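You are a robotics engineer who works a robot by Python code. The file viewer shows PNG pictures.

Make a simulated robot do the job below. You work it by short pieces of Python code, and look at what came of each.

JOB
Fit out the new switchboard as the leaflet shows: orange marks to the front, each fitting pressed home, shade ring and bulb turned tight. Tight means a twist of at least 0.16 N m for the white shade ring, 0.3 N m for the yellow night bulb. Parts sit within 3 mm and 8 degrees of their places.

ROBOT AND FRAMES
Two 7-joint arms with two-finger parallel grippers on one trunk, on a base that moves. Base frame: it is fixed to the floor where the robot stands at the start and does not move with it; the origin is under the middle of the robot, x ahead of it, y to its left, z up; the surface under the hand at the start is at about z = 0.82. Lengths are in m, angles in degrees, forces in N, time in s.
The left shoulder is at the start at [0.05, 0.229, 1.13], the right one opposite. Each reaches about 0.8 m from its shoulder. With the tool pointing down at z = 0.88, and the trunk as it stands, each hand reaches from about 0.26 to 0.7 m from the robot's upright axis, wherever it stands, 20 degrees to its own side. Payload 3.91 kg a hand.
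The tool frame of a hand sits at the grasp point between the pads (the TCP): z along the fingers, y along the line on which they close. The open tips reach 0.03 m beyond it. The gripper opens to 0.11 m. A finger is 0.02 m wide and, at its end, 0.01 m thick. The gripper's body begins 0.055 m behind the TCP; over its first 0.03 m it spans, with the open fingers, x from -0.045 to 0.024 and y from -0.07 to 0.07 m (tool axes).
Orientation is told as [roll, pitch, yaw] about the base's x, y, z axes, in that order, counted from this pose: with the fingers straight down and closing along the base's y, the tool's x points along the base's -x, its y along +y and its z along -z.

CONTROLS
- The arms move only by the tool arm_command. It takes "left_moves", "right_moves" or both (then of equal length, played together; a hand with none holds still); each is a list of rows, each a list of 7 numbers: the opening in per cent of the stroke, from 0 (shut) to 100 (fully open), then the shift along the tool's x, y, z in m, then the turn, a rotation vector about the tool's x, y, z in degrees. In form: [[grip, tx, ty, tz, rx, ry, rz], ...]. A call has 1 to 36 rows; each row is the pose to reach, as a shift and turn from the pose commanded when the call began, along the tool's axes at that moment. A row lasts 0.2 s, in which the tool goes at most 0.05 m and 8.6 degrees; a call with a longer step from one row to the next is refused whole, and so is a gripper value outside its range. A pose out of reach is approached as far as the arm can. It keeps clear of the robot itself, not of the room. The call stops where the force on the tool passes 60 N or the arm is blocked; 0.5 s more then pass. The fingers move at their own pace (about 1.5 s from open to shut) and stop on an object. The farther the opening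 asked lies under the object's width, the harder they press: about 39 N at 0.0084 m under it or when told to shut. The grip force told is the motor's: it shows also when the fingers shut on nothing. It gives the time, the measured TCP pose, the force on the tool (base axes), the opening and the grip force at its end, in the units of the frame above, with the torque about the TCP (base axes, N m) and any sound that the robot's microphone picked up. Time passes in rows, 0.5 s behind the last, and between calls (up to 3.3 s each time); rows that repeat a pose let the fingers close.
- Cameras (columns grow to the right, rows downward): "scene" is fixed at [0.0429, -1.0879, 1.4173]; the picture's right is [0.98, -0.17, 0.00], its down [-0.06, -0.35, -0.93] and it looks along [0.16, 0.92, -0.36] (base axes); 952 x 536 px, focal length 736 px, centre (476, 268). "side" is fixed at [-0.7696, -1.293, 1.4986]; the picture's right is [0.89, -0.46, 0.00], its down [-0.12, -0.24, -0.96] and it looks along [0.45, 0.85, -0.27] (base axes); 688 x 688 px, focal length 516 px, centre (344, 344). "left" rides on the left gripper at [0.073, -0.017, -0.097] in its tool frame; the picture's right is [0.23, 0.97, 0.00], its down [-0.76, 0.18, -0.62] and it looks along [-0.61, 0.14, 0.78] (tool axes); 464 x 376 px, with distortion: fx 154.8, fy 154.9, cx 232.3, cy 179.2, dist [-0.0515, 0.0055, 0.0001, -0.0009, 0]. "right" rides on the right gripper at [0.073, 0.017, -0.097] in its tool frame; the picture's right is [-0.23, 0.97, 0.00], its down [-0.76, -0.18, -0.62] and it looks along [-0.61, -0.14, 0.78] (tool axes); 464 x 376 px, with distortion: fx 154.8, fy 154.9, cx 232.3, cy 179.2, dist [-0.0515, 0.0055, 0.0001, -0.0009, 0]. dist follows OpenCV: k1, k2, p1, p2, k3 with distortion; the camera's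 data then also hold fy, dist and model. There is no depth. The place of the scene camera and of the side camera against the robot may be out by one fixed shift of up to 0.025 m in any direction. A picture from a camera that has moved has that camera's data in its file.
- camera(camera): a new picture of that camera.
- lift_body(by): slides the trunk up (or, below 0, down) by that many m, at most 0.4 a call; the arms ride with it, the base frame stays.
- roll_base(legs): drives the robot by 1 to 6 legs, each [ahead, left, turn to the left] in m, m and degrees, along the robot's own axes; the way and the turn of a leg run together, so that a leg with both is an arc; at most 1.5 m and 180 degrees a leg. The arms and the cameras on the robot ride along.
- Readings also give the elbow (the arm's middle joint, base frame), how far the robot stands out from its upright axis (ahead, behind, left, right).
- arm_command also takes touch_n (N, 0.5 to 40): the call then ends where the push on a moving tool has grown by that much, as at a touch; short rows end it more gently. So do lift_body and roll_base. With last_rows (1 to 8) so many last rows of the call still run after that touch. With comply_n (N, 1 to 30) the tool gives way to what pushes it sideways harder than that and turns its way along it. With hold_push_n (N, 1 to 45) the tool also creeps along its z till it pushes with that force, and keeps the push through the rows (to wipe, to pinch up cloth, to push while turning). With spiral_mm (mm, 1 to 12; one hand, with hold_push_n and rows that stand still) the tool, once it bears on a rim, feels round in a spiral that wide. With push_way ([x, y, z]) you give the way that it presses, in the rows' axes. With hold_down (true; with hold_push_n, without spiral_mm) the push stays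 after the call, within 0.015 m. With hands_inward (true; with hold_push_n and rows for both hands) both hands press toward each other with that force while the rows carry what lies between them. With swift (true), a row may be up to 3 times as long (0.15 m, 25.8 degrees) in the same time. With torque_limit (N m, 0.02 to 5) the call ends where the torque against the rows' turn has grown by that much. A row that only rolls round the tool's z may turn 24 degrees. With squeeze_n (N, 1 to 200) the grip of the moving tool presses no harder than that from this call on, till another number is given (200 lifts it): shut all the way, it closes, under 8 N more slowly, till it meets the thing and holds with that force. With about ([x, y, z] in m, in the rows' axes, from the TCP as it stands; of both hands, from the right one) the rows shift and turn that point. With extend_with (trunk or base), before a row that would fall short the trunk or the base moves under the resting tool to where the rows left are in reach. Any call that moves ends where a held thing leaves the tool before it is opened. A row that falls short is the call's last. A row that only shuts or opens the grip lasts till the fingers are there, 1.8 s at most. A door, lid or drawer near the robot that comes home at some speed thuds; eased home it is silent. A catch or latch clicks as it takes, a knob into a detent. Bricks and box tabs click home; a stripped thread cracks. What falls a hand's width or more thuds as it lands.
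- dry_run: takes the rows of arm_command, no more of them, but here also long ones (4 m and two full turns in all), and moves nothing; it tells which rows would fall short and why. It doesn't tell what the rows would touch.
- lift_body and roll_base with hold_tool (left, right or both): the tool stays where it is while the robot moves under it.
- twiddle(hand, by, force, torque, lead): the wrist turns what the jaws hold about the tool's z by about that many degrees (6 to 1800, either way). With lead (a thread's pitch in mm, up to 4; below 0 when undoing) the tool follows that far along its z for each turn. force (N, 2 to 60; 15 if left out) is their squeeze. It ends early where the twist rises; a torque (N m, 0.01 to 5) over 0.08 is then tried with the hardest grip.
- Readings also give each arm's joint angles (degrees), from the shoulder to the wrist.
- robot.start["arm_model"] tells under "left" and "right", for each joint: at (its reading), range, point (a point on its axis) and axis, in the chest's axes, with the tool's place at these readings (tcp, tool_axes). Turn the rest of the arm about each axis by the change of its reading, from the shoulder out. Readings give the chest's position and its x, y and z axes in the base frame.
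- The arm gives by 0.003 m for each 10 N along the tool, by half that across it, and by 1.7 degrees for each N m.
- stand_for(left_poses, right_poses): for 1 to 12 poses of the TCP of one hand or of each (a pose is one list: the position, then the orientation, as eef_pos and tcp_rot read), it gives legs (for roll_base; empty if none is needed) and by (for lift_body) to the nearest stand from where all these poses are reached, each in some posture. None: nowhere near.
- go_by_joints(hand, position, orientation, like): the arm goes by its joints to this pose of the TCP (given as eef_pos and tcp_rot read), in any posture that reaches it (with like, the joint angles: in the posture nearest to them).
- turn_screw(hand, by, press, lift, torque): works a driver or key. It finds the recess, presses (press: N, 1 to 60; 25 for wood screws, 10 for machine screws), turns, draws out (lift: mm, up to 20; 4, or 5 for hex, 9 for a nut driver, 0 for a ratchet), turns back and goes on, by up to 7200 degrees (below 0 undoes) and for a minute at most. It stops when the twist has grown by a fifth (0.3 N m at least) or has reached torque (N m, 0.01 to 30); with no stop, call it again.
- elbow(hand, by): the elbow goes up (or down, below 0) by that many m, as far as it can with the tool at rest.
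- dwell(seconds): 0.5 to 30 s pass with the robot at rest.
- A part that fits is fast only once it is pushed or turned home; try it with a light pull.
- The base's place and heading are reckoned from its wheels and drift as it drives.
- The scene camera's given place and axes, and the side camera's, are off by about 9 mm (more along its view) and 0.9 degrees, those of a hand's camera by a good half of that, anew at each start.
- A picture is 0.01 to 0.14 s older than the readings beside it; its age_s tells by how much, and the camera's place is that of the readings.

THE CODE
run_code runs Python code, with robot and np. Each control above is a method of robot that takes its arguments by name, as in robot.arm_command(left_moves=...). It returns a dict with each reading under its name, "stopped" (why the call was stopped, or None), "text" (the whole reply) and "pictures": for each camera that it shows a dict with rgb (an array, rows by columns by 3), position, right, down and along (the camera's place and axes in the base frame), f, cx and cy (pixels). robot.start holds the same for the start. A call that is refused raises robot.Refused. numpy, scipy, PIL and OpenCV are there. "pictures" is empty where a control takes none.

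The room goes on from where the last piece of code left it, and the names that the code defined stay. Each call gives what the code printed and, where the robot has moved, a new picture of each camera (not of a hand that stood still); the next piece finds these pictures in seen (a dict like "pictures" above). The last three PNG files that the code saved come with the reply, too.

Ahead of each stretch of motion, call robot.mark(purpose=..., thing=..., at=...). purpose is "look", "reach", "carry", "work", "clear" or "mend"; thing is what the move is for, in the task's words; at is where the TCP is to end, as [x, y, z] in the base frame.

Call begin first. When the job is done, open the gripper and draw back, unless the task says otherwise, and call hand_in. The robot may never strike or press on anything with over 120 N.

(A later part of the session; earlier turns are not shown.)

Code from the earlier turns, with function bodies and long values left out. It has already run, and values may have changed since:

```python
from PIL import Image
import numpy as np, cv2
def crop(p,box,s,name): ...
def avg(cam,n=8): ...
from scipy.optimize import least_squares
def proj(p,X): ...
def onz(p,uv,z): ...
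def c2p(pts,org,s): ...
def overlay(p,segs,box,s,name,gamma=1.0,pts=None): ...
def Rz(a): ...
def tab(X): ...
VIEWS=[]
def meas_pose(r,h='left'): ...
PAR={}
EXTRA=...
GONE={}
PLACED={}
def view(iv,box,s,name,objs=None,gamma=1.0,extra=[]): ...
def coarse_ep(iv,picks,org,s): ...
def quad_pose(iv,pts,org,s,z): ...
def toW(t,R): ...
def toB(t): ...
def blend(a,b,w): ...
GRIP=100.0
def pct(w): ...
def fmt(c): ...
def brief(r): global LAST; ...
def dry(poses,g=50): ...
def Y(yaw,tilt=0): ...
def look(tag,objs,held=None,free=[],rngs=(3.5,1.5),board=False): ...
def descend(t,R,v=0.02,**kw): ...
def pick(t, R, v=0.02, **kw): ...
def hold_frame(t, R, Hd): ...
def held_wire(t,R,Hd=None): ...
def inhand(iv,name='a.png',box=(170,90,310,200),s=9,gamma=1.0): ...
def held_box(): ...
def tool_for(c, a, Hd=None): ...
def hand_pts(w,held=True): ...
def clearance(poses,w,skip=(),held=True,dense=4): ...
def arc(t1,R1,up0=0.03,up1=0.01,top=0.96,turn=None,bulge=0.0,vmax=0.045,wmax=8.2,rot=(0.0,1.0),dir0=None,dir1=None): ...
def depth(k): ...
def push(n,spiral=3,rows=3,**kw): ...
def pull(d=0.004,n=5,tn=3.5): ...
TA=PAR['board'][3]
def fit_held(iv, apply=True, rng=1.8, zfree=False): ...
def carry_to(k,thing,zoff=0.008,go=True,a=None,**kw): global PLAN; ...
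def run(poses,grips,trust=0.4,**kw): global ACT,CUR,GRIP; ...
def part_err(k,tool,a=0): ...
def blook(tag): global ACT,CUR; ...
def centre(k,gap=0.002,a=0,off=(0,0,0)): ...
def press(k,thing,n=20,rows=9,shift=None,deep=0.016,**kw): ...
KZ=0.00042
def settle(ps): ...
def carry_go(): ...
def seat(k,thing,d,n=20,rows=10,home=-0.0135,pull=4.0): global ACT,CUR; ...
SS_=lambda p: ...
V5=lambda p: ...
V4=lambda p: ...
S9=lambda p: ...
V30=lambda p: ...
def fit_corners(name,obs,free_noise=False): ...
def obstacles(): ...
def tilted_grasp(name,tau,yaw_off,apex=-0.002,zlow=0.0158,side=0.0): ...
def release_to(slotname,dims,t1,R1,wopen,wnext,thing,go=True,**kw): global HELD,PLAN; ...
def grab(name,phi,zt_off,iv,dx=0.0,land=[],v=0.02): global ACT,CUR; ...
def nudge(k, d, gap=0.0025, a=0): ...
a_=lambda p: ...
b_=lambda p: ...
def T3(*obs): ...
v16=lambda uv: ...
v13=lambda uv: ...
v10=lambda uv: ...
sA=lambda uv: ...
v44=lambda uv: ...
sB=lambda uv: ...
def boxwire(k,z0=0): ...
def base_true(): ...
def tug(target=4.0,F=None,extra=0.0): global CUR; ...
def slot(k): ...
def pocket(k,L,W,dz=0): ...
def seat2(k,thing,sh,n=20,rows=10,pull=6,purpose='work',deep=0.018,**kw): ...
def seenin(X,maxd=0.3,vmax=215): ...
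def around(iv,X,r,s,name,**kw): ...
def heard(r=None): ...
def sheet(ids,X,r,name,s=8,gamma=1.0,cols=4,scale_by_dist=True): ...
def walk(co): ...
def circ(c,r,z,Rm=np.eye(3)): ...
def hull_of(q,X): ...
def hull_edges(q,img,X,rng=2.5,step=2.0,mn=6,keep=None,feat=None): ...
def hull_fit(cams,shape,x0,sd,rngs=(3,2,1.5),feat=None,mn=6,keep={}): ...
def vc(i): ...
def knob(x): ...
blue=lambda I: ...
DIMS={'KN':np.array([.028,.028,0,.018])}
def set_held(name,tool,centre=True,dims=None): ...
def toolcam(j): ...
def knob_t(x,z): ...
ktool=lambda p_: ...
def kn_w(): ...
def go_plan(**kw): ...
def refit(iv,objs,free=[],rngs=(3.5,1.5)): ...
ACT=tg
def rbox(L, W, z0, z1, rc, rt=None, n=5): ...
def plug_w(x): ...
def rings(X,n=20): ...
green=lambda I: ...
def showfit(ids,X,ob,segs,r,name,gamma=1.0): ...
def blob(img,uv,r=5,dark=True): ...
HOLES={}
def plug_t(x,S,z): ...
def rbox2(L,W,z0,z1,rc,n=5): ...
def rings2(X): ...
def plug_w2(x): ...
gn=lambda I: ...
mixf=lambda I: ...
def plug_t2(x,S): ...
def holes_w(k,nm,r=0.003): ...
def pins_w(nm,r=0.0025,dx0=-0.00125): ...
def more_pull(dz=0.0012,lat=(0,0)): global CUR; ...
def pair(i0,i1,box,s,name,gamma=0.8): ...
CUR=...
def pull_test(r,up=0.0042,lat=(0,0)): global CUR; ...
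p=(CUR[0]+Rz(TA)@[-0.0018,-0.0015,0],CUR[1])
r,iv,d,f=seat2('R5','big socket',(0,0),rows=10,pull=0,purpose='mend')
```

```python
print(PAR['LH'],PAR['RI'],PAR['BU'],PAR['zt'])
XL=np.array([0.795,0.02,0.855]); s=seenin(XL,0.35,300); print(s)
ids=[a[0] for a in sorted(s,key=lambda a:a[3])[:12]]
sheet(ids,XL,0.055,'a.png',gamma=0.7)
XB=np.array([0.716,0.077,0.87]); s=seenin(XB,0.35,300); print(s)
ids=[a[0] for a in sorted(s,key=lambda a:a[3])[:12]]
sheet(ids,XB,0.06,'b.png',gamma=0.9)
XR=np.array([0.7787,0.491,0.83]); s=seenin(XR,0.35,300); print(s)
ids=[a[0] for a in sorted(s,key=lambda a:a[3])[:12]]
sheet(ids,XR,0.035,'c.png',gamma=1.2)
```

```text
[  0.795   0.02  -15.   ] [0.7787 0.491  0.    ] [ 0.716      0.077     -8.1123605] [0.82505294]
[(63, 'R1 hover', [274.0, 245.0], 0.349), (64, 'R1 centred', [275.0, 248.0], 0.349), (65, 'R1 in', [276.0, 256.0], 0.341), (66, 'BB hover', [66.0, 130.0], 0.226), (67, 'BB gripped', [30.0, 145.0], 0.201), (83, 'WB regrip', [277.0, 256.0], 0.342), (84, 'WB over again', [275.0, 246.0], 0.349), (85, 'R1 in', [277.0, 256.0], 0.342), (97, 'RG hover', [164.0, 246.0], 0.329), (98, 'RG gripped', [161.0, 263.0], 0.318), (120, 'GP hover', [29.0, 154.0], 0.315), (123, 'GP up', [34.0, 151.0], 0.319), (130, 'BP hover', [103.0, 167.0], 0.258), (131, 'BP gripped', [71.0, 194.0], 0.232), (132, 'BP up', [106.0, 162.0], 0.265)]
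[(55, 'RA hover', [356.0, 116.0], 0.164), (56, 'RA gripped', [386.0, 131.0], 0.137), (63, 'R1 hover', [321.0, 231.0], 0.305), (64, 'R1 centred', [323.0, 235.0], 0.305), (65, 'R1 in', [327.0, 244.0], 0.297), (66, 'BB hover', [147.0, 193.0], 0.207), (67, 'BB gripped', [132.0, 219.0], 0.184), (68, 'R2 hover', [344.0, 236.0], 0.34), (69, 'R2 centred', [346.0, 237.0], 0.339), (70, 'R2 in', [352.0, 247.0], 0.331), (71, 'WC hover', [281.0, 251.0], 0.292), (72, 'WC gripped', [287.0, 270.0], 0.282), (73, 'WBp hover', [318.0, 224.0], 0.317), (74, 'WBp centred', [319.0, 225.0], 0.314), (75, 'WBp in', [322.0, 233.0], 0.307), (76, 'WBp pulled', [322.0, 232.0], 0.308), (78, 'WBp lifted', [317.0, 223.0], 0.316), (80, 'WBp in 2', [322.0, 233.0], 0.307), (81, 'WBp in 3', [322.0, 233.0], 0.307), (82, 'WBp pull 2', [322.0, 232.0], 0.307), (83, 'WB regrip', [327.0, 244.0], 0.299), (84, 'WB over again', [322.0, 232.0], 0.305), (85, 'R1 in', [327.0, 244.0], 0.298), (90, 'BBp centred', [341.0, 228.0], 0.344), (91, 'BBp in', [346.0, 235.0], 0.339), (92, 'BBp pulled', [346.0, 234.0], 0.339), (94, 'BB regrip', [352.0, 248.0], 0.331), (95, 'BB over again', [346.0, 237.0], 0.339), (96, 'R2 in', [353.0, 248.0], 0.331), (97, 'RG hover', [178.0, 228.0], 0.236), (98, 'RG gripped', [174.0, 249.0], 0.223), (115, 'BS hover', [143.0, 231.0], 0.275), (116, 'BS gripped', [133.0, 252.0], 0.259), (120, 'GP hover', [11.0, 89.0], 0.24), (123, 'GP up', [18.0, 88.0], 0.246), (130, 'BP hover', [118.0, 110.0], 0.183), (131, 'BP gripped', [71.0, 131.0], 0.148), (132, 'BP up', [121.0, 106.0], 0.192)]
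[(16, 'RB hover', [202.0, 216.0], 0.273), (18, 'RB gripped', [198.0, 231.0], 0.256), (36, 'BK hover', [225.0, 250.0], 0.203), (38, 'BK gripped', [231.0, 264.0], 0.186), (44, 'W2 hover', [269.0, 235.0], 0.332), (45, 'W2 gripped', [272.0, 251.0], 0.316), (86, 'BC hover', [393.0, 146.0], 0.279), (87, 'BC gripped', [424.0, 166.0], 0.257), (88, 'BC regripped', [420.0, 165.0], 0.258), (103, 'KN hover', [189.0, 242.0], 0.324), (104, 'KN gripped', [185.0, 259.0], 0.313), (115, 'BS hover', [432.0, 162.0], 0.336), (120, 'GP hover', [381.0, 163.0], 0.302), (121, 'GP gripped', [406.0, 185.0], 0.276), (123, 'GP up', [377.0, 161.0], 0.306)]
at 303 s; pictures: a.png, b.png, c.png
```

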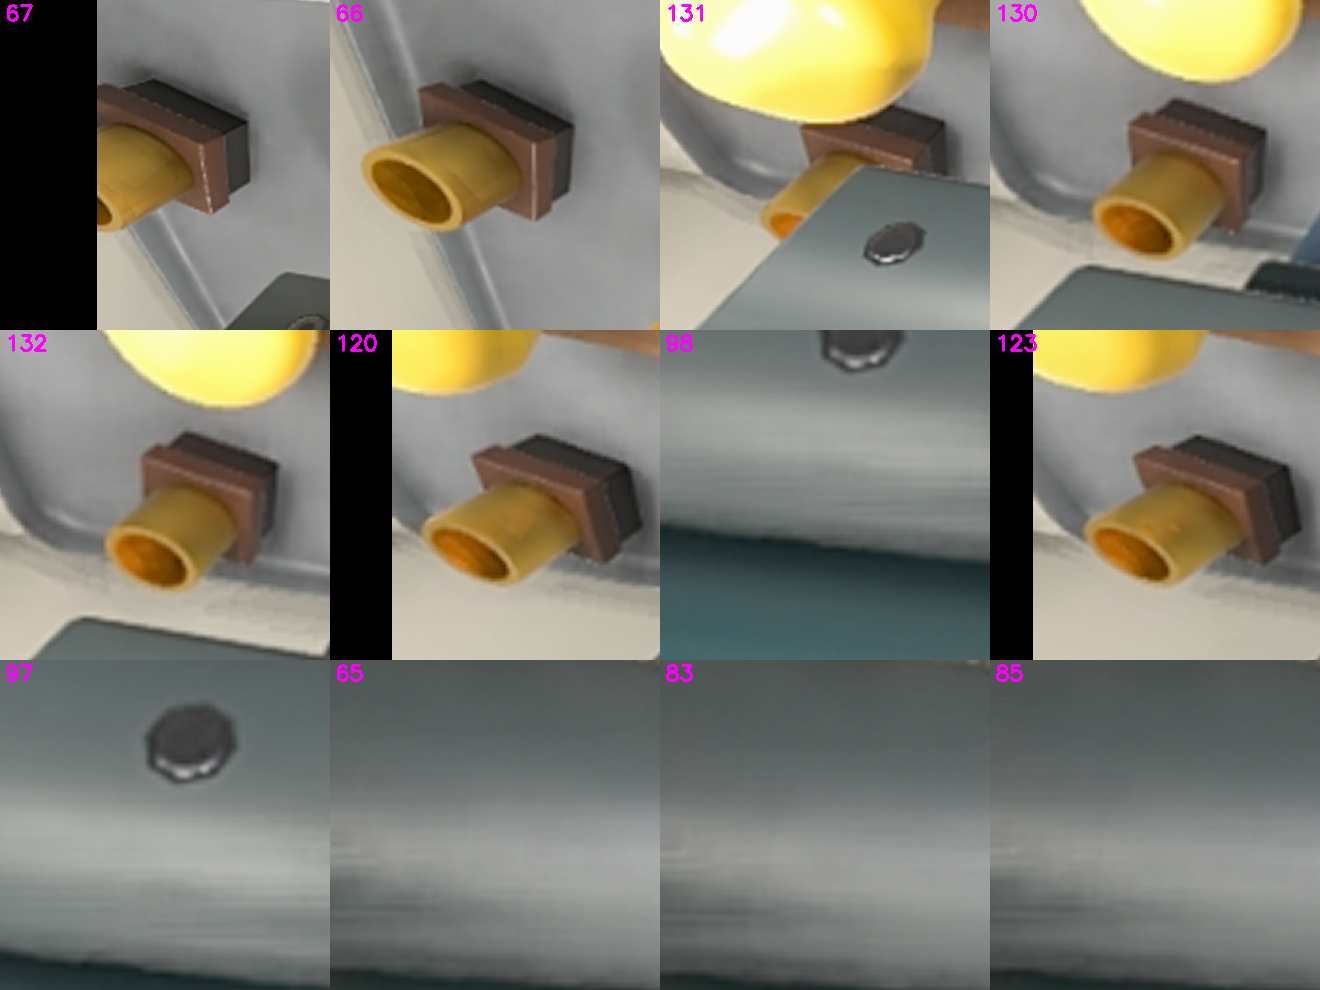

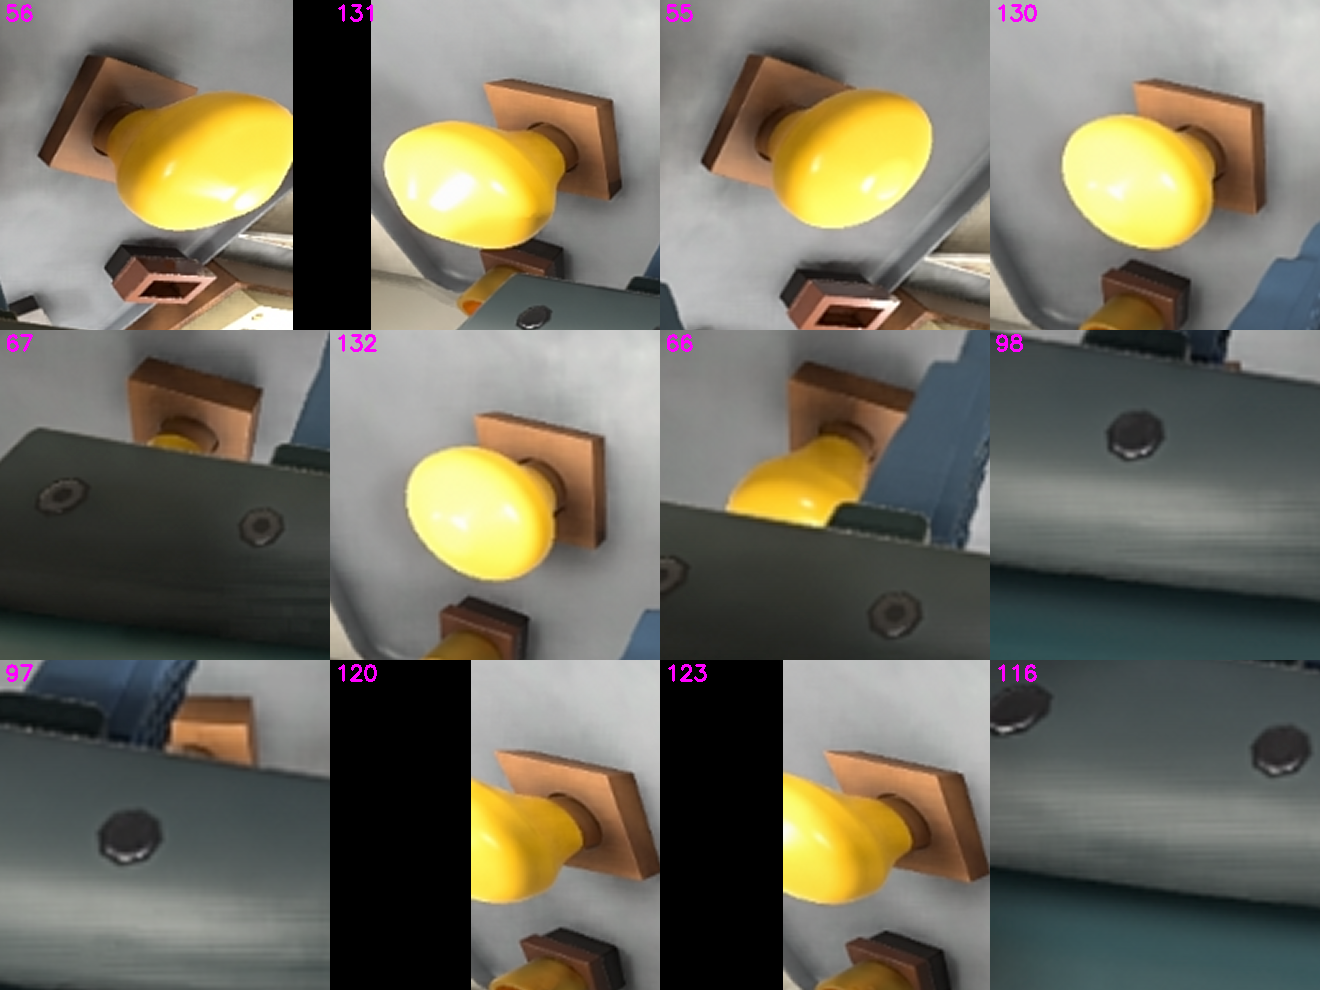

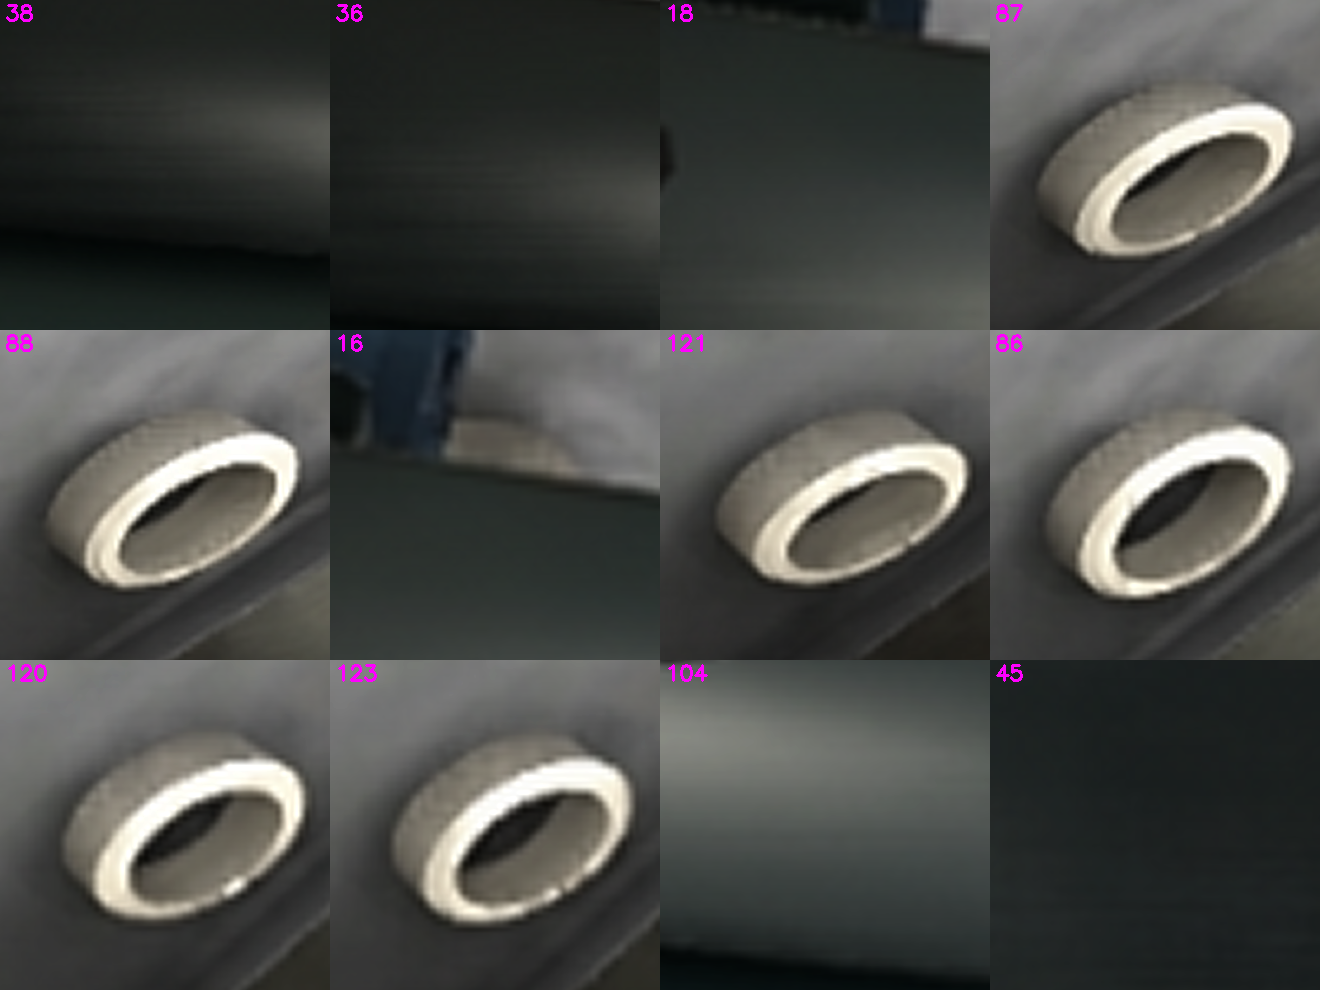

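```python
print([(i,v['cam'],v['tag']) for i,v in enumerate(VIEWS) if i<20 or v['cam']!='left'])
p=avg('scene',8); crop(p,(476,130,952,450),2.7,'a.png')
p2=avg('side',8); crop(p2,(300,180,688,480),3,'b.png')
p3=avg('left',8); crop(p3,(0,0,464,376),2.5,'c.png')
import os; print(os.listdir('.'))
```

```text
[(0, 'scene', 'start'), (1, 'side', 'start'), (2, 'left', 'start'), (3, 'right', 'start'), (4, 'left', 'lifted'), (5, 'right', 'lifted'), (6, 'scene', 'lifted'), (7, 'scene', 'parked'), (8, 'right', 'parked'), (9, 'side', 'parked'), (10, 'left', 'drive1'), (11, 'scene', 'drive1'), (12, 'right', 'drive1'), (13, 'left', 'drive2'), (14, 'scene', 'drive2'), (15, 'right', 'drive2'), (16, 'left', 'RB hover'), (17, 'scene', 'RB hover'), (18, 'left', 'RB gripped'), (19, 'scene', 'RB gripped'), (21, 'scene', 'F1 hover'), (23, 'scene', 'F1 pushed'), (25, 'scene', 'W1 hover'), (31, 'scene', 'W4 hover'), (34, 'scene', 'F3 hover'), (37, 'scene', 'BK hover'), (39, 'scene', 'BK gripped'), (41, 'scene', 'F4 hover'), (61, 'scene', 'row done'), (77, 'scene', 'WC pulled'), (79, 'scene', 'WC lifted'), (93, 'scene', 'BC pulled'), (102, 'scene', 'RG in'), (109, 'scene', 'KN on'), (122, 'scene', 'GP up'), (125, 'scene', 'GP hover'), (127, 'scene', 'GP hover'), (129, 'scene', 'GP in'), (134, 'scene', 'BP hover'), (136, 'scene', 'BP in'), (137, 'scene', 'BP pulled')]
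['now.json', '.link', '.new', 'a.png', '.mark', 'c.png', '.shown', 'printed.txt', 'pics', 'x.png', 'b.png']
at 303 s; pictures: a.png, b.png, c.png
```

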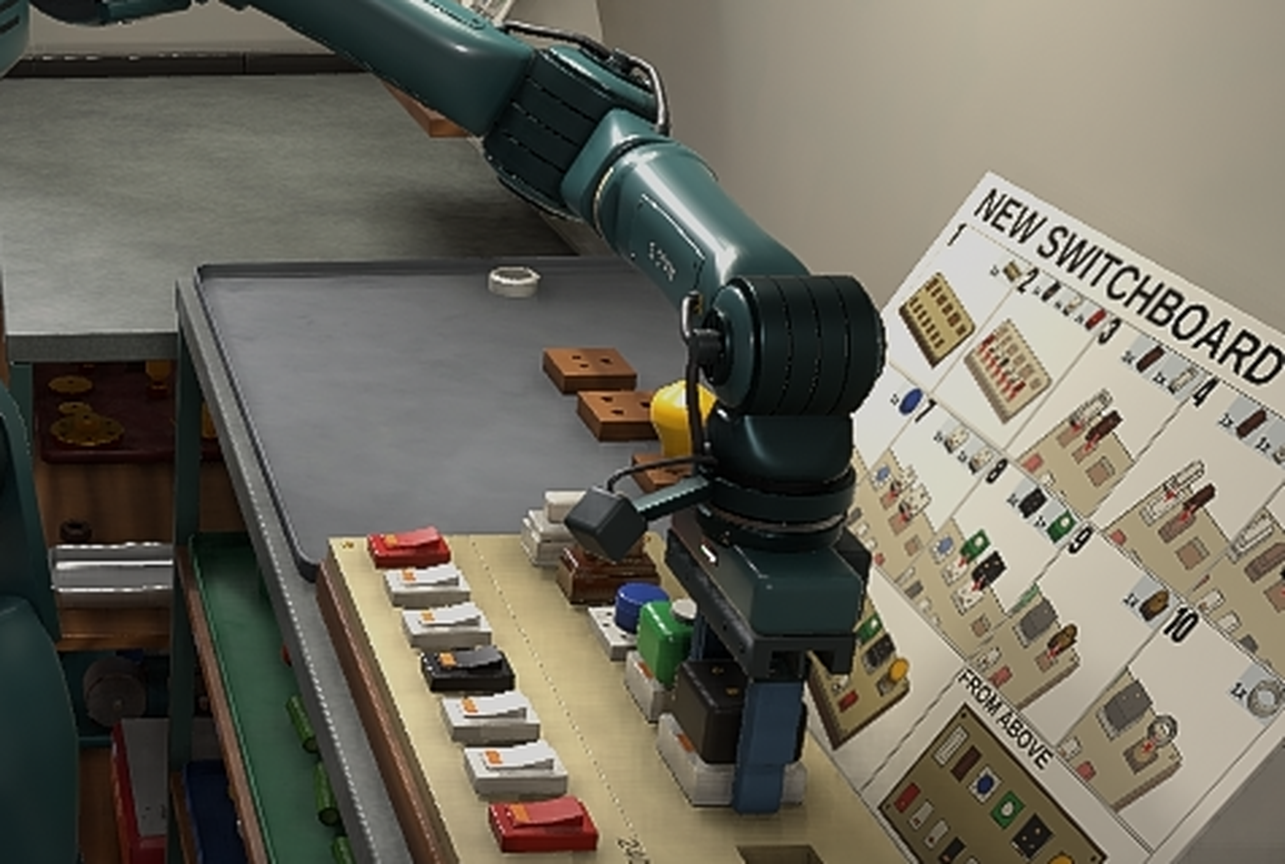

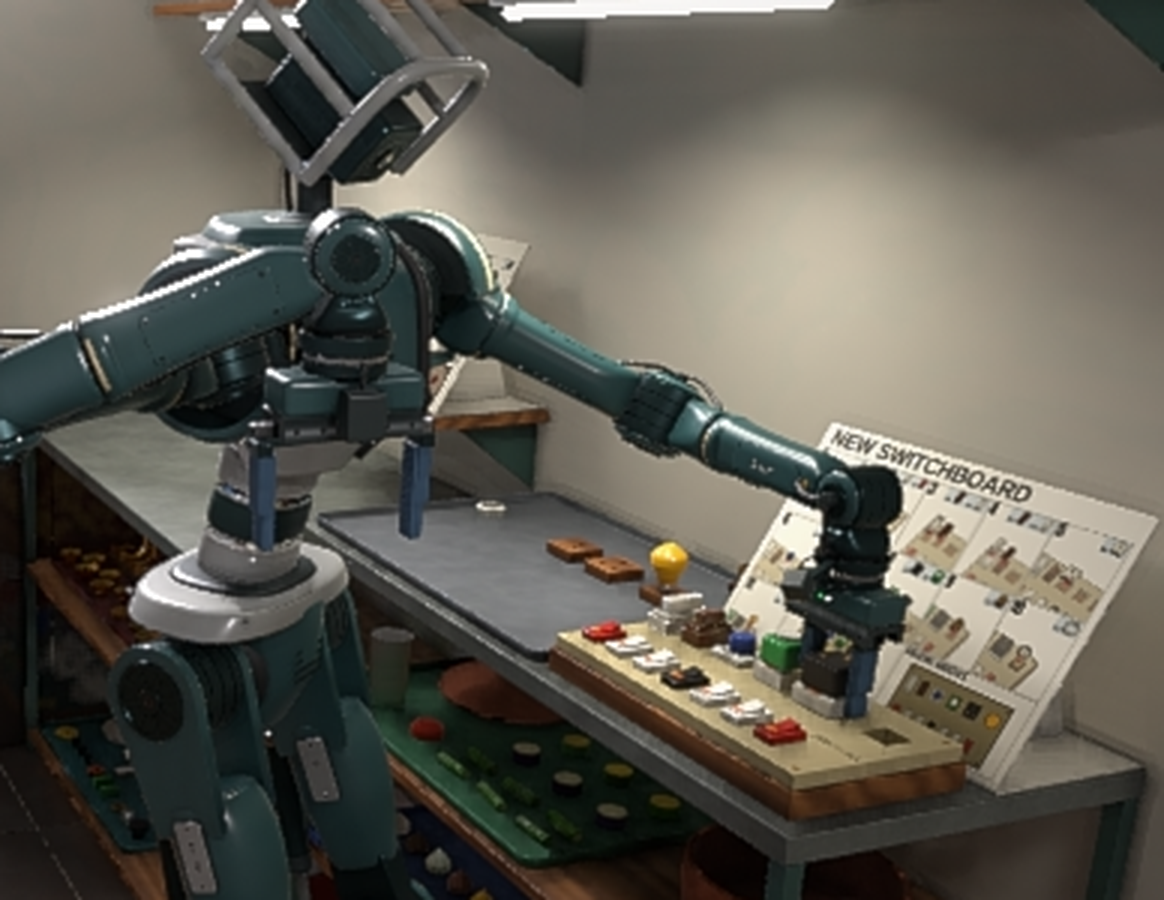

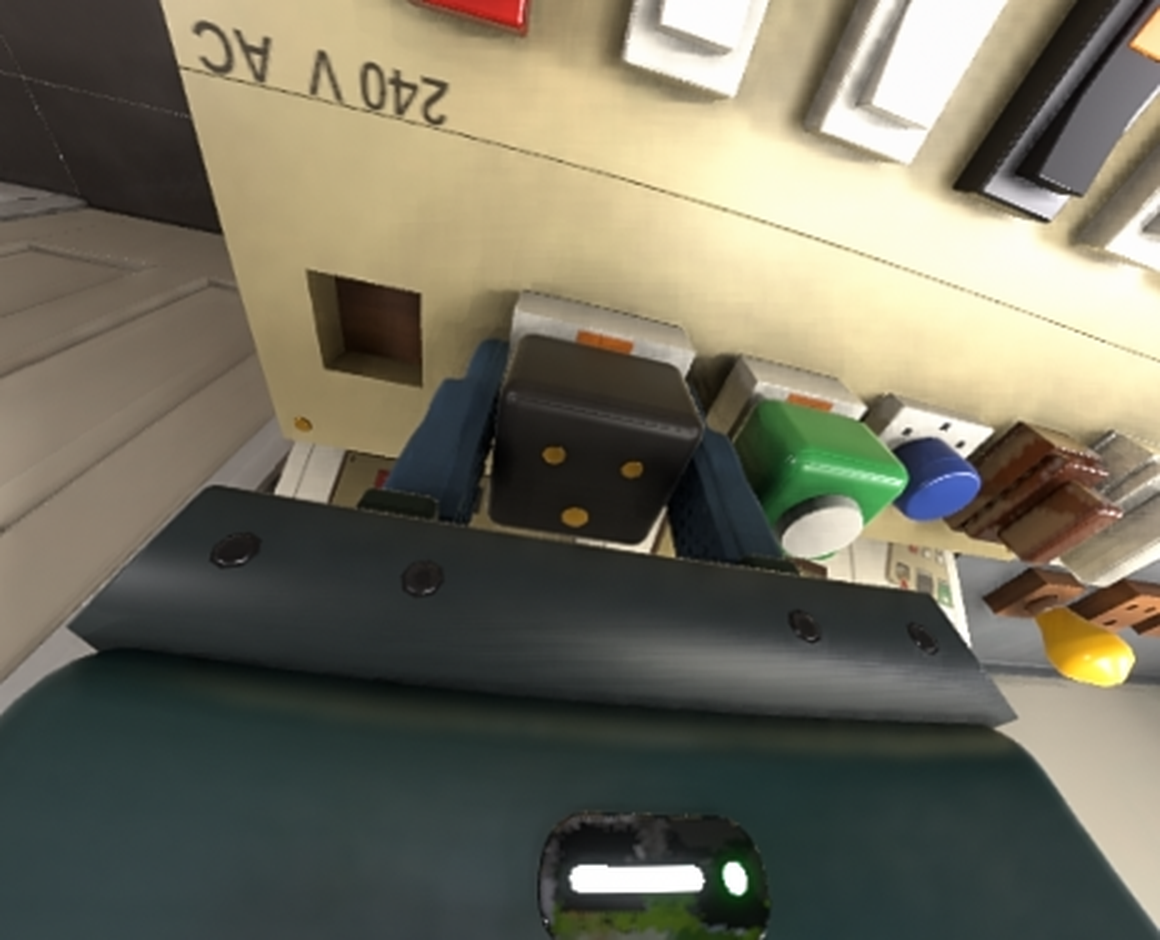

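```python
sc=[VIEWS[i]['p']['f32'] for i in (0,6,7,11,14,17,19,37,39)]
m=np.median(np.array(sc),0).clip(0,255).astype(np.uint8)
crop(m,(820,310,952,470),8,'a.png')
crop(m,(740,340,900,480),8,'b.png')
print(seenin(Rz(TA)@np.array([0.70,-0.3,0.88]),0.6,376))
```

```text
[(46, 'F5 hover', [144.0, 249.0], 0.332), (47, 'F5 low', [144.0, 249.0], 0.332), (48, 'F5 in', [139.0, 258.0], 0.325), (68, 'R2 hover', [25.0, 195.0], 0.328), (69, 'R2 centred', [22.0, 195.0], 0.324), (89, 'BBp hover', [44.0, 184.0], 0.336), (90, 'BBp centred', [36.0, 186.0], 0.333), (91, 'BBp in', [26.0, 192.0], 0.326), (92, 'BBp pulled', [27.0, 192.0], 0.327), (95, 'BB over again', [25.0, 195.0], 0.327), (99, 'R3 hover', [72.0, 200.0], 0.289), (100, 'R3 centred', [70.0, 201.0], 0.29), (101, 'R3 in', [58.0, 213.0], 0.282), (112, 'R4 hover', [121.0, 208.0], 0.257), (113, 'R4 centred', [118.0, 210.0], 0.253), (114, 'R4 in', [110.0, 221.0], 0.245), (117, 'R5 hover', [172.0, 215.0], 0.237), (118, 'R5 centred', [169.0, 218.0], 0.231), (119, 'R5 in', [165.0, 228.0], 0.223), (124, 'SSp hover', [129.0, 197.0], 0.27), (126, 'SSp centred', [128.0, 197.0], 0.267), (128, 'SSp in', [120.0, 208.0], 0.256), (133, 'BSp hover', [174.0, 205.0], 0.246), (135, 'BSp in', [170.0, 216.0], 0.233), (138, 'BSp pulled', [170.0, 215.0], 0.234), (139, 'BS regrip', [165.0, 230.0], 0.223), (140, 'BS over again', [170.0, 218.0], 0.236), (141, 'R5 centred 2', [168.0, 218.0], 0.23), (142, 'R5 in', [165.0, 230.0], 0.223)]
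at 303 s; pictures: a.png, b.png
```

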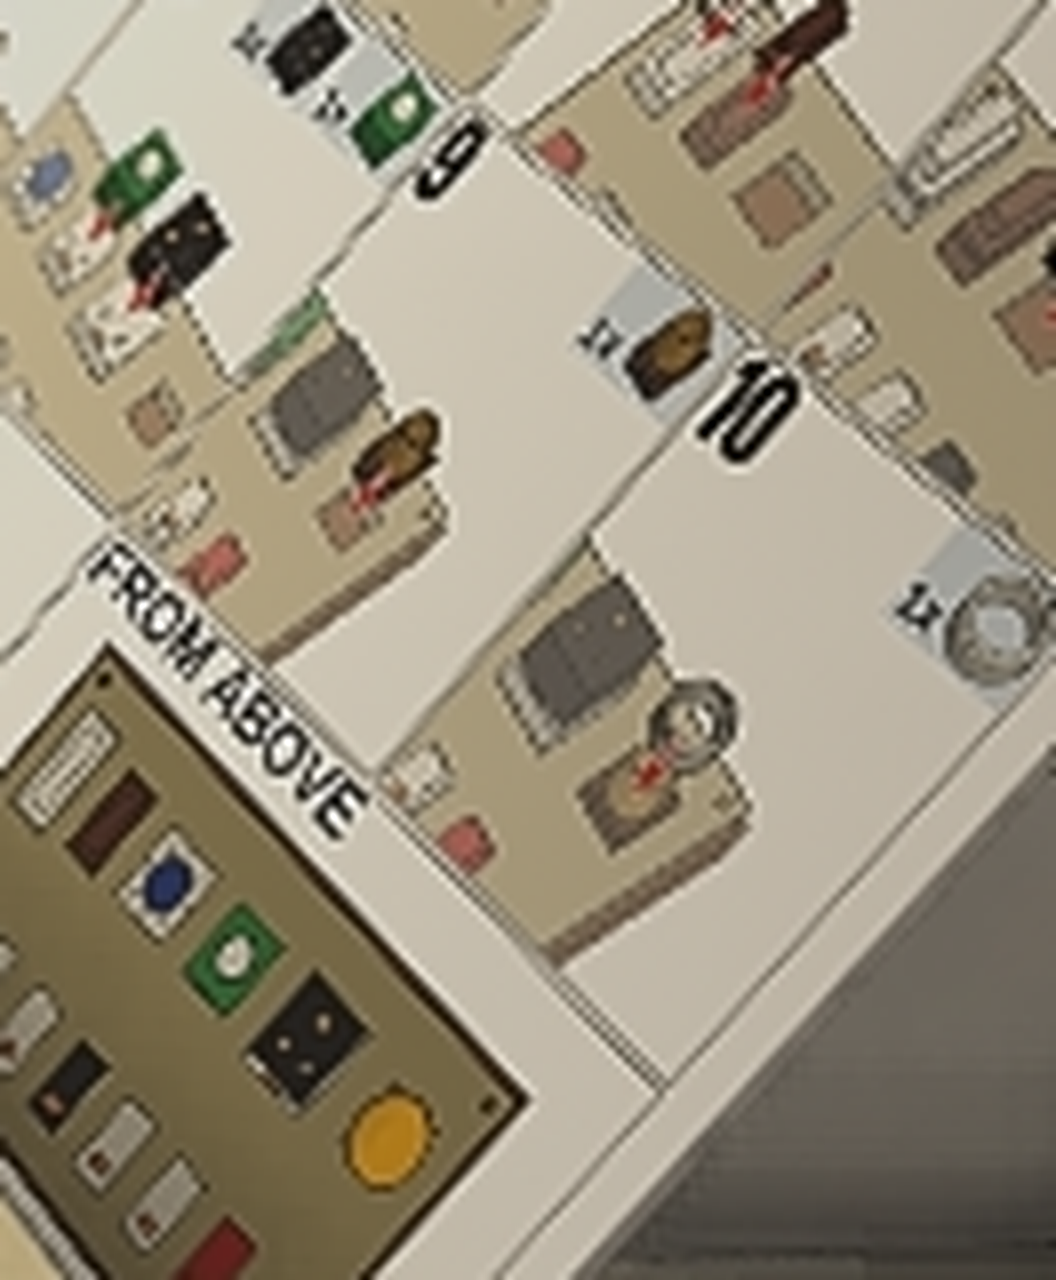

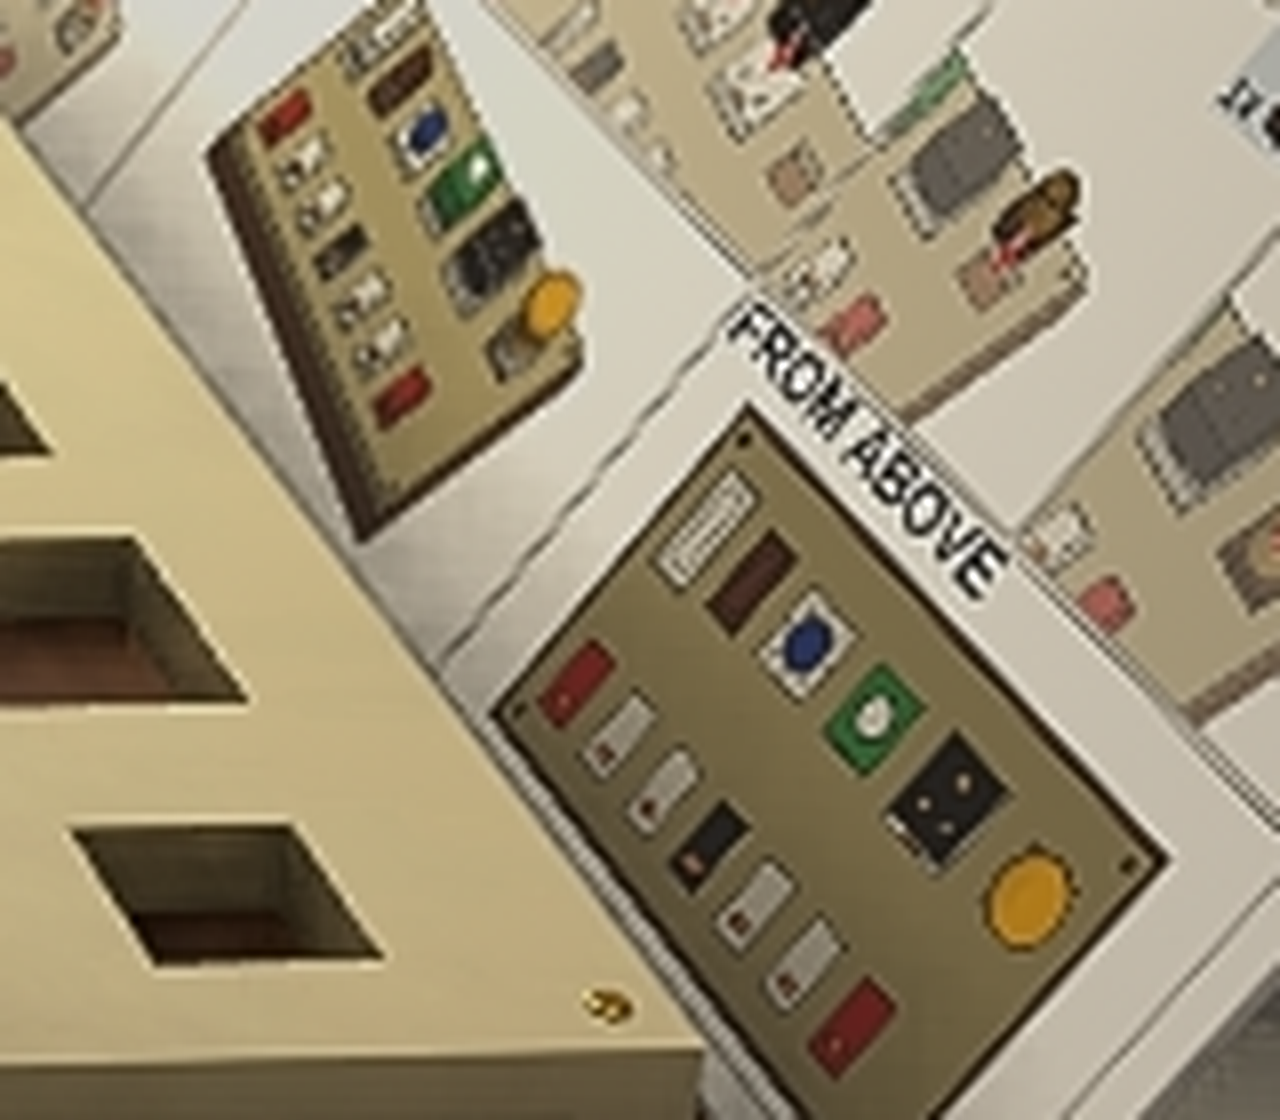

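```python
def bigsheet(ids,X,hw,name,s=9,gamma=0.7,segs=None,pts=None):
    ims=[]; orgs={}
    for n_,i in enumerate(ids):
        q=vc(i)[0]; uv=proj(q,np.asarray(X,float)); o=(int(uv[0])-hw,int(uv[1])-hw); orgs[i]=o
        overlay(q,segs or [],(o[0],o[1],o[0]+2*hw,o[1]+2*hw),s,'x.png',gamma,list(pts[n_]) if pts else []); ims.append(np.asarray(Image.open('x.png').convert('RGB')))
    if len(ims)%2: ims.append(np.zeros_like(ims[0]))
    Image.fromarray(np.vstack([np.hstack(ims[k:k+2]) for k in range(0,len(ims),2)])).save(name); print(orgs); return orgs
bigsheet([66,130,132,120],XL,30,'a.png',s=10)
```

```text
{66: (36, 99), 130: (72, 137), 132: (75, 132), 120: (-2, 124)}
at 303 s; pictures: x.png, a.png
```

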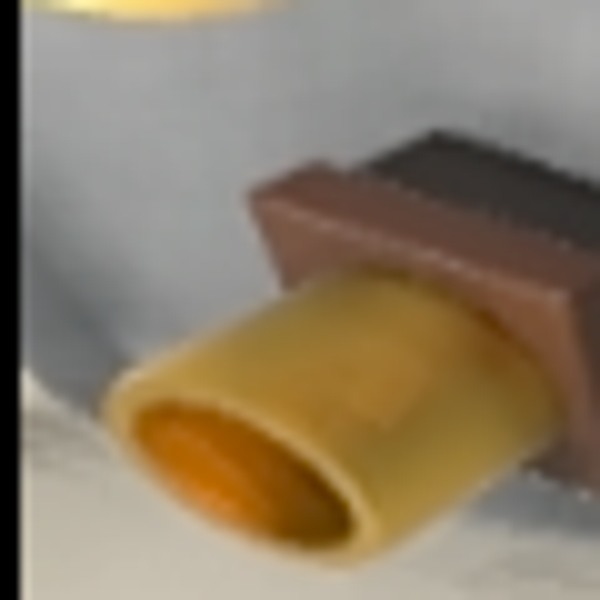

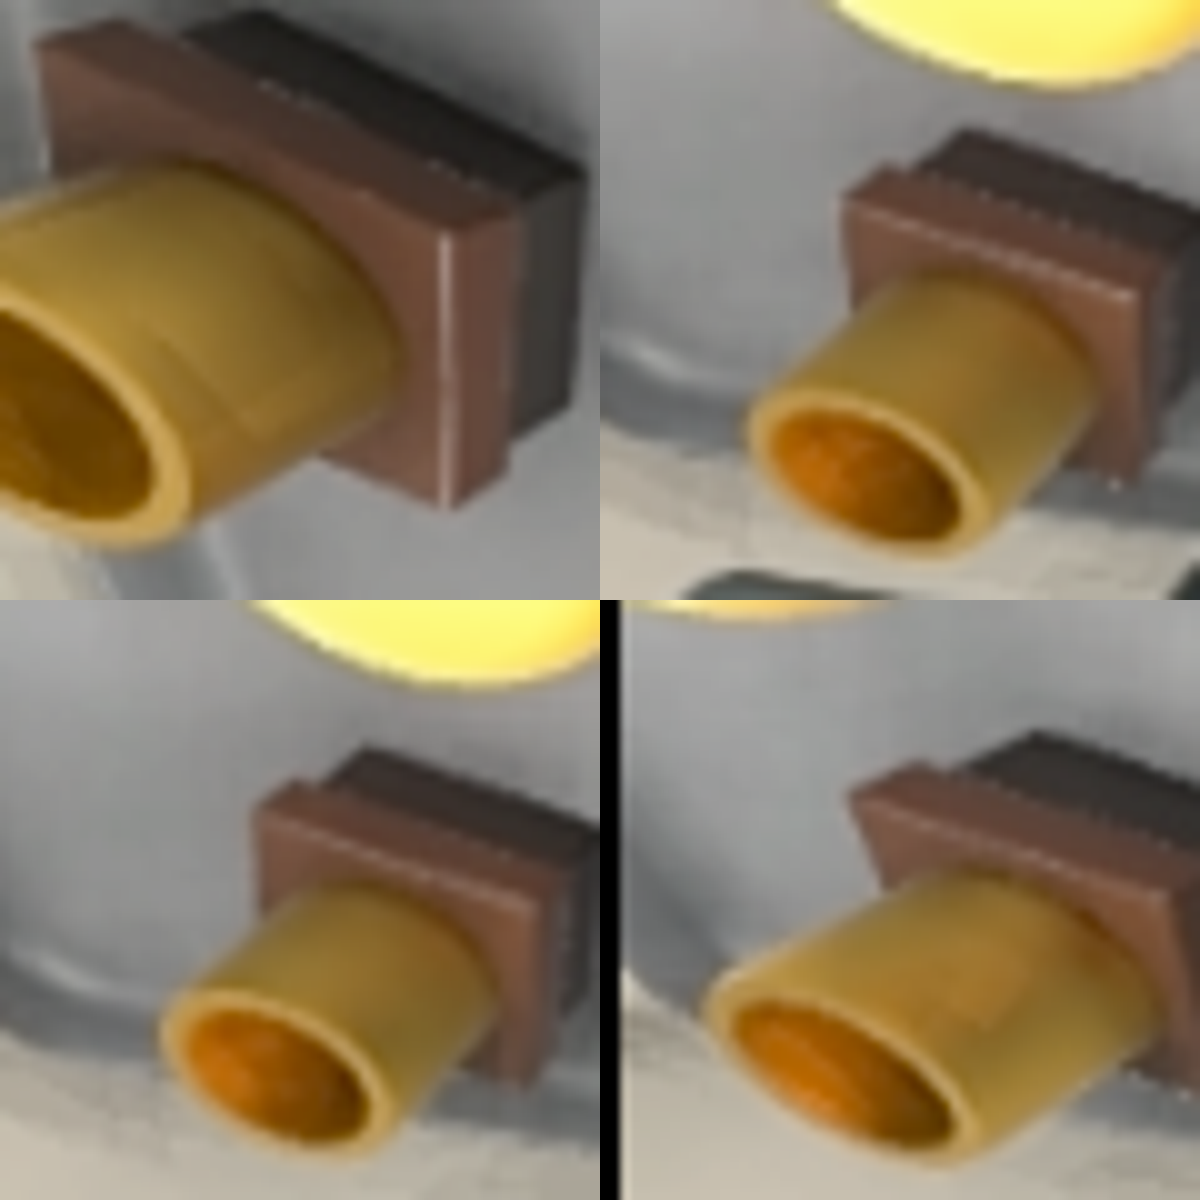

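```python
org={66: (36, 99), 130: (72, 137), 132: (75, 132), 120: (-2, 124)}
A_=T3((66,org[66],10,(38,45)),(130,org[130],10,(243,200)),(132,org[132],10,(253,215)),(120,org[120],10,(248,195)))
B_=T3((66,org[66],10,(445,232)),(130,org[130],10,(538,295)),(132,org[132],10,(537,305)),(120,org[120],10,(568,295)))
C_=T3((66,org[66],10,(447,508)),(130,org[130],10,(535,487)),(132,org[132],10,(530,490)))
A1_=T3((66,org[66],10,(125,20)),(130,org[130],10,(287,165)),(132,org[132],10,(297,180)),(120,org[120],10,(320,162)))
A2_=T3((66,org[66],10,(258,10)),(130,org[130],10,(365,128)),(132,org[132],10,(365,148)),(120,org[120],10,(440,128)))
print(np.linalg.norm(A_-B_),np.linalg.norm(C_-B_),(A_+C_)/2,np.degrees(np.arctan2(*(C_-B_)[[1,0]])),np.degrees(np.arctan2(*(B_-A_)[[1,0]])))
for i in (66,130,132,120,67): print(i,np.round(vc(i)[0]['position'],3))
```

```text
[7.940e-01 7.000e-04 8.445e-01] [28.7  3.9 -2.3  4.3 -3.1  3.6  0.3  5.2]
[0.8097 0.027  0.8267] [-4.4  1.6 -1.7 -1.5 -2.6 -1.4  5.4  0.1]
[0.81   0.0477 0.8582] [-19.8   3.    1.2  -6.2   0.8  -6.3]
[0.7939 0.001  0.8353] [27.5  4.2 -2.   4.2 -3.   3.8  0.2  5.1]
[0.7952 0.0033 0.8216] [23.5  3.9 -1.7  3.9 -2.1  3.3 -0.2  5. ]
0.03540007008776166 0.037681840144165604 [0.80201089 0.02418031 0.85135501] 89.15558046585966 59.191888695376406
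66 [ 0.645 -0.069  0.998]
130 [0.669 0.179 1.014]
132 [0.67  0.181 1.025]
120 [0.682 0.269 1.011]
67 [ 0.648 -0.068  0.961]
at 303 s; pictures: none, as the robot has not moved
```

```python
ZT=PAR['zt'][0]
man={66:dict(top=[(38,45),(445,232),(447,508)],bot=[(125,20),(520,213),(508,468)],body=[(258,10),(583,170),(570,405)]),
130:dict(top=[(243,200),(538,295),(535,487)],bot=[(287,165)],body=[(365,128)]),
132:dict(top=[(253,215),(537,305),(530,490)],bot=[(297,180)],body=[(365,148)]),
120:dict(top=[(248,195),(568,295)],bot=[(320,162)],body=[(440,128)])}
for i,m in man.items():
    q=vc(i)[0]
    for k,z in(('top',.022),('bot',.014),('body',0)):
        print(i,k,np.round(onz(q,c2p(m[k],org[i],10),ZT+z)[:,:2],4).tolist())
```

```text
66 top [[0.8192, 0.001], [0.7848, 0.0129], [0.7969, 0.0475]]
66 bot [[0.8178, 0.0003], [0.7831, 0.0134], [0.7953, 0.0463]]
66 body [[0.8173, 0.0025], [0.7862, 0.0139], [0.7973, 0.0453]]
130 top [[0.7849, 0.0098], [0.7967, 0.045], [0.8326, 0.0323]]
130 bot [[0.7842, 0.0107]]
130 body [[0.7862, 0.0117]]
132 top [[0.7859, 0.0104], [0.7974, 0.0458], [0.8321, 0.0333]]
132 bot [[0.7849, 0.0117]]
132 body [[0.7872, 0.0118]]
120 top [[0.7845, 0.0104], [0.7961, 0.046]]
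120 bot [[0.7837, 0.0123]]
120 body [[0.7853, 0.0139]]
at 303 s; pictures: none, as the robot has not moved
```

```python
SQ=np.array([(1,1),(-1,1),(-1,-1),(1,-1)],float)
def lh_parts(x):
    cx,cy,a,Bw,Fw,z1,z2,r,z3,ri=x; c=np.array([cx,cy,ZT]); Rm=Rz(a)
    sq=lambda w,z:c+np.c_[SQ*w/2,np.full(4,z)]@Rm.T
    return dict(b0=sq(Bw,0),b1=sq(Bw,z1),f0=sq(Fw,z1),f1=sq(Fw,z2),c0=circ(c,r,z2),c1=circ(c,r,z3),ci=circ(c,ri,z3))
def lh_wire(x):
    p=lh_parts(x); cl=lambda A:np.r_[A,A[:1]]
    return [cl(p['b0']),cl(p['f0']),cl(p['f1']),p['c0'],p['c1'],p['ci']]+[np.array([p['f0'][k],p['f1'][k]]) for k in range(4)]+[np.array([p['b0'][k],p['b1'][k]]) for k in range(4)]
rim={66:dict(o=[(30,300),(130,380),(188,480),(170,535),(110,550),(30,530)],i=[(10,312),(100,380),(150,470),(135,510),(90,520),(20,500)]),
130:dict(o=[(150,430),(190,392),(280,400),(360,460),(388,525),(340,558),(250,545),(175,490)],i=[(170,440),(210,410),(290,430),(350,490),(355,530),(300,540),(215,505)]),
132:dict(o=[(160,425),(210,390),(300,405),(370,465),(392,525),(340,558),(260,540),(185,480)],i=[(183,435),(225,408),(300,430),(360,485),(365,530),(315,542),(225,503)]),
120:dict(o=[(105,410),(150,380),(260,412),(350,485),(382,545),(340,565),(250,540),(145,470)],i=[(128,420),(170,403),(260,435),(335,500),(352,540),(300,545),(190,495)])}
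idx={66:[3,2,1],130:[2,1,0],132:[2,1,0],120:[2,1]}
def dcurve(q,Cv,U):
    P_=proj(q,Cv); out=[]
    for u in U:
        d=P_[1:]-P_[:-1]; t=np.clip(((u-P_[:-1])*d).sum(1)/(d*d).sum(1),0,1); e=P_[:-1]+d*t[:,None]-u; k=np.argmin((e*e).sum(1))
        out.append(np.sign(d[k,0]*e[k,1]-d[k,1]*e[k,0])*np.linalg.norm(e[k]))
    return np.array(out)
def res(z):
    x=z[:10]; p=lh_parts(x); o=[z[10:]/0.6*0.3]
    for n_,(i,m) in enumerate(man.items()):
        q=vc(i)[0]; sh=z[10+2*n_:12+2*n_]
        for k,kk in(('top','f1'),('bot','f0'),('body','b0')):
            U=c2p(m[k],org[i],10)+sh; o.append((proj(q,p[kk][idx[i][:len(U)]])-U).ravel())
        o.append(dcurve(q,p['c1'],c2p(rim[i]['o'],org[i],10)+sh)); o.append(dcurve(q,p['ci'],c2p(rim[i]['i'],org[i],10)+sh))
    return np.concatenate(o)
s=least_squares(res,[.808,.022,-19,.034,.038,.014,.022,.014,.052,.011]+[0]*8,x_scale=[1e-3,1e-3,1]+[1e-3]*7+[1]*8,loss='soft_l1',f_scale=0.5)
LHX=s.x[:10]; print(np.round(s.x,4),np.sqrt(np.mean(s.fun**2)))
bigsheet([66,130,132,120],[.808,.022,.85],36,'a.png',s=8,segs=lh_wire(LHX))
print(tab(np.array([LHX[0],LHX[1],.85])))
```

```text
[ 8.06800e-01  2.32000e-02 -1.93718e+01  3.32000e-02  3.65000e-02
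  1.36000e-02  2.28000e-02  1.42000e-02  4.98000e-02  1.12000e-02
  8.31000e-02 -4.96300e-01  7.65800e-01 -3.94500e-01  5.04000e-02
 -7.19000e-01 -4.19000e-02 -1.82100e-01] 0.2811578244829398
{66: (22, 91), 130: (74, 136), 132: (77, 132), 120: (4, 124)}
[0.79544234 0.1368529  0.85      ]
at 303 s; pictures: x.png, a.png
```

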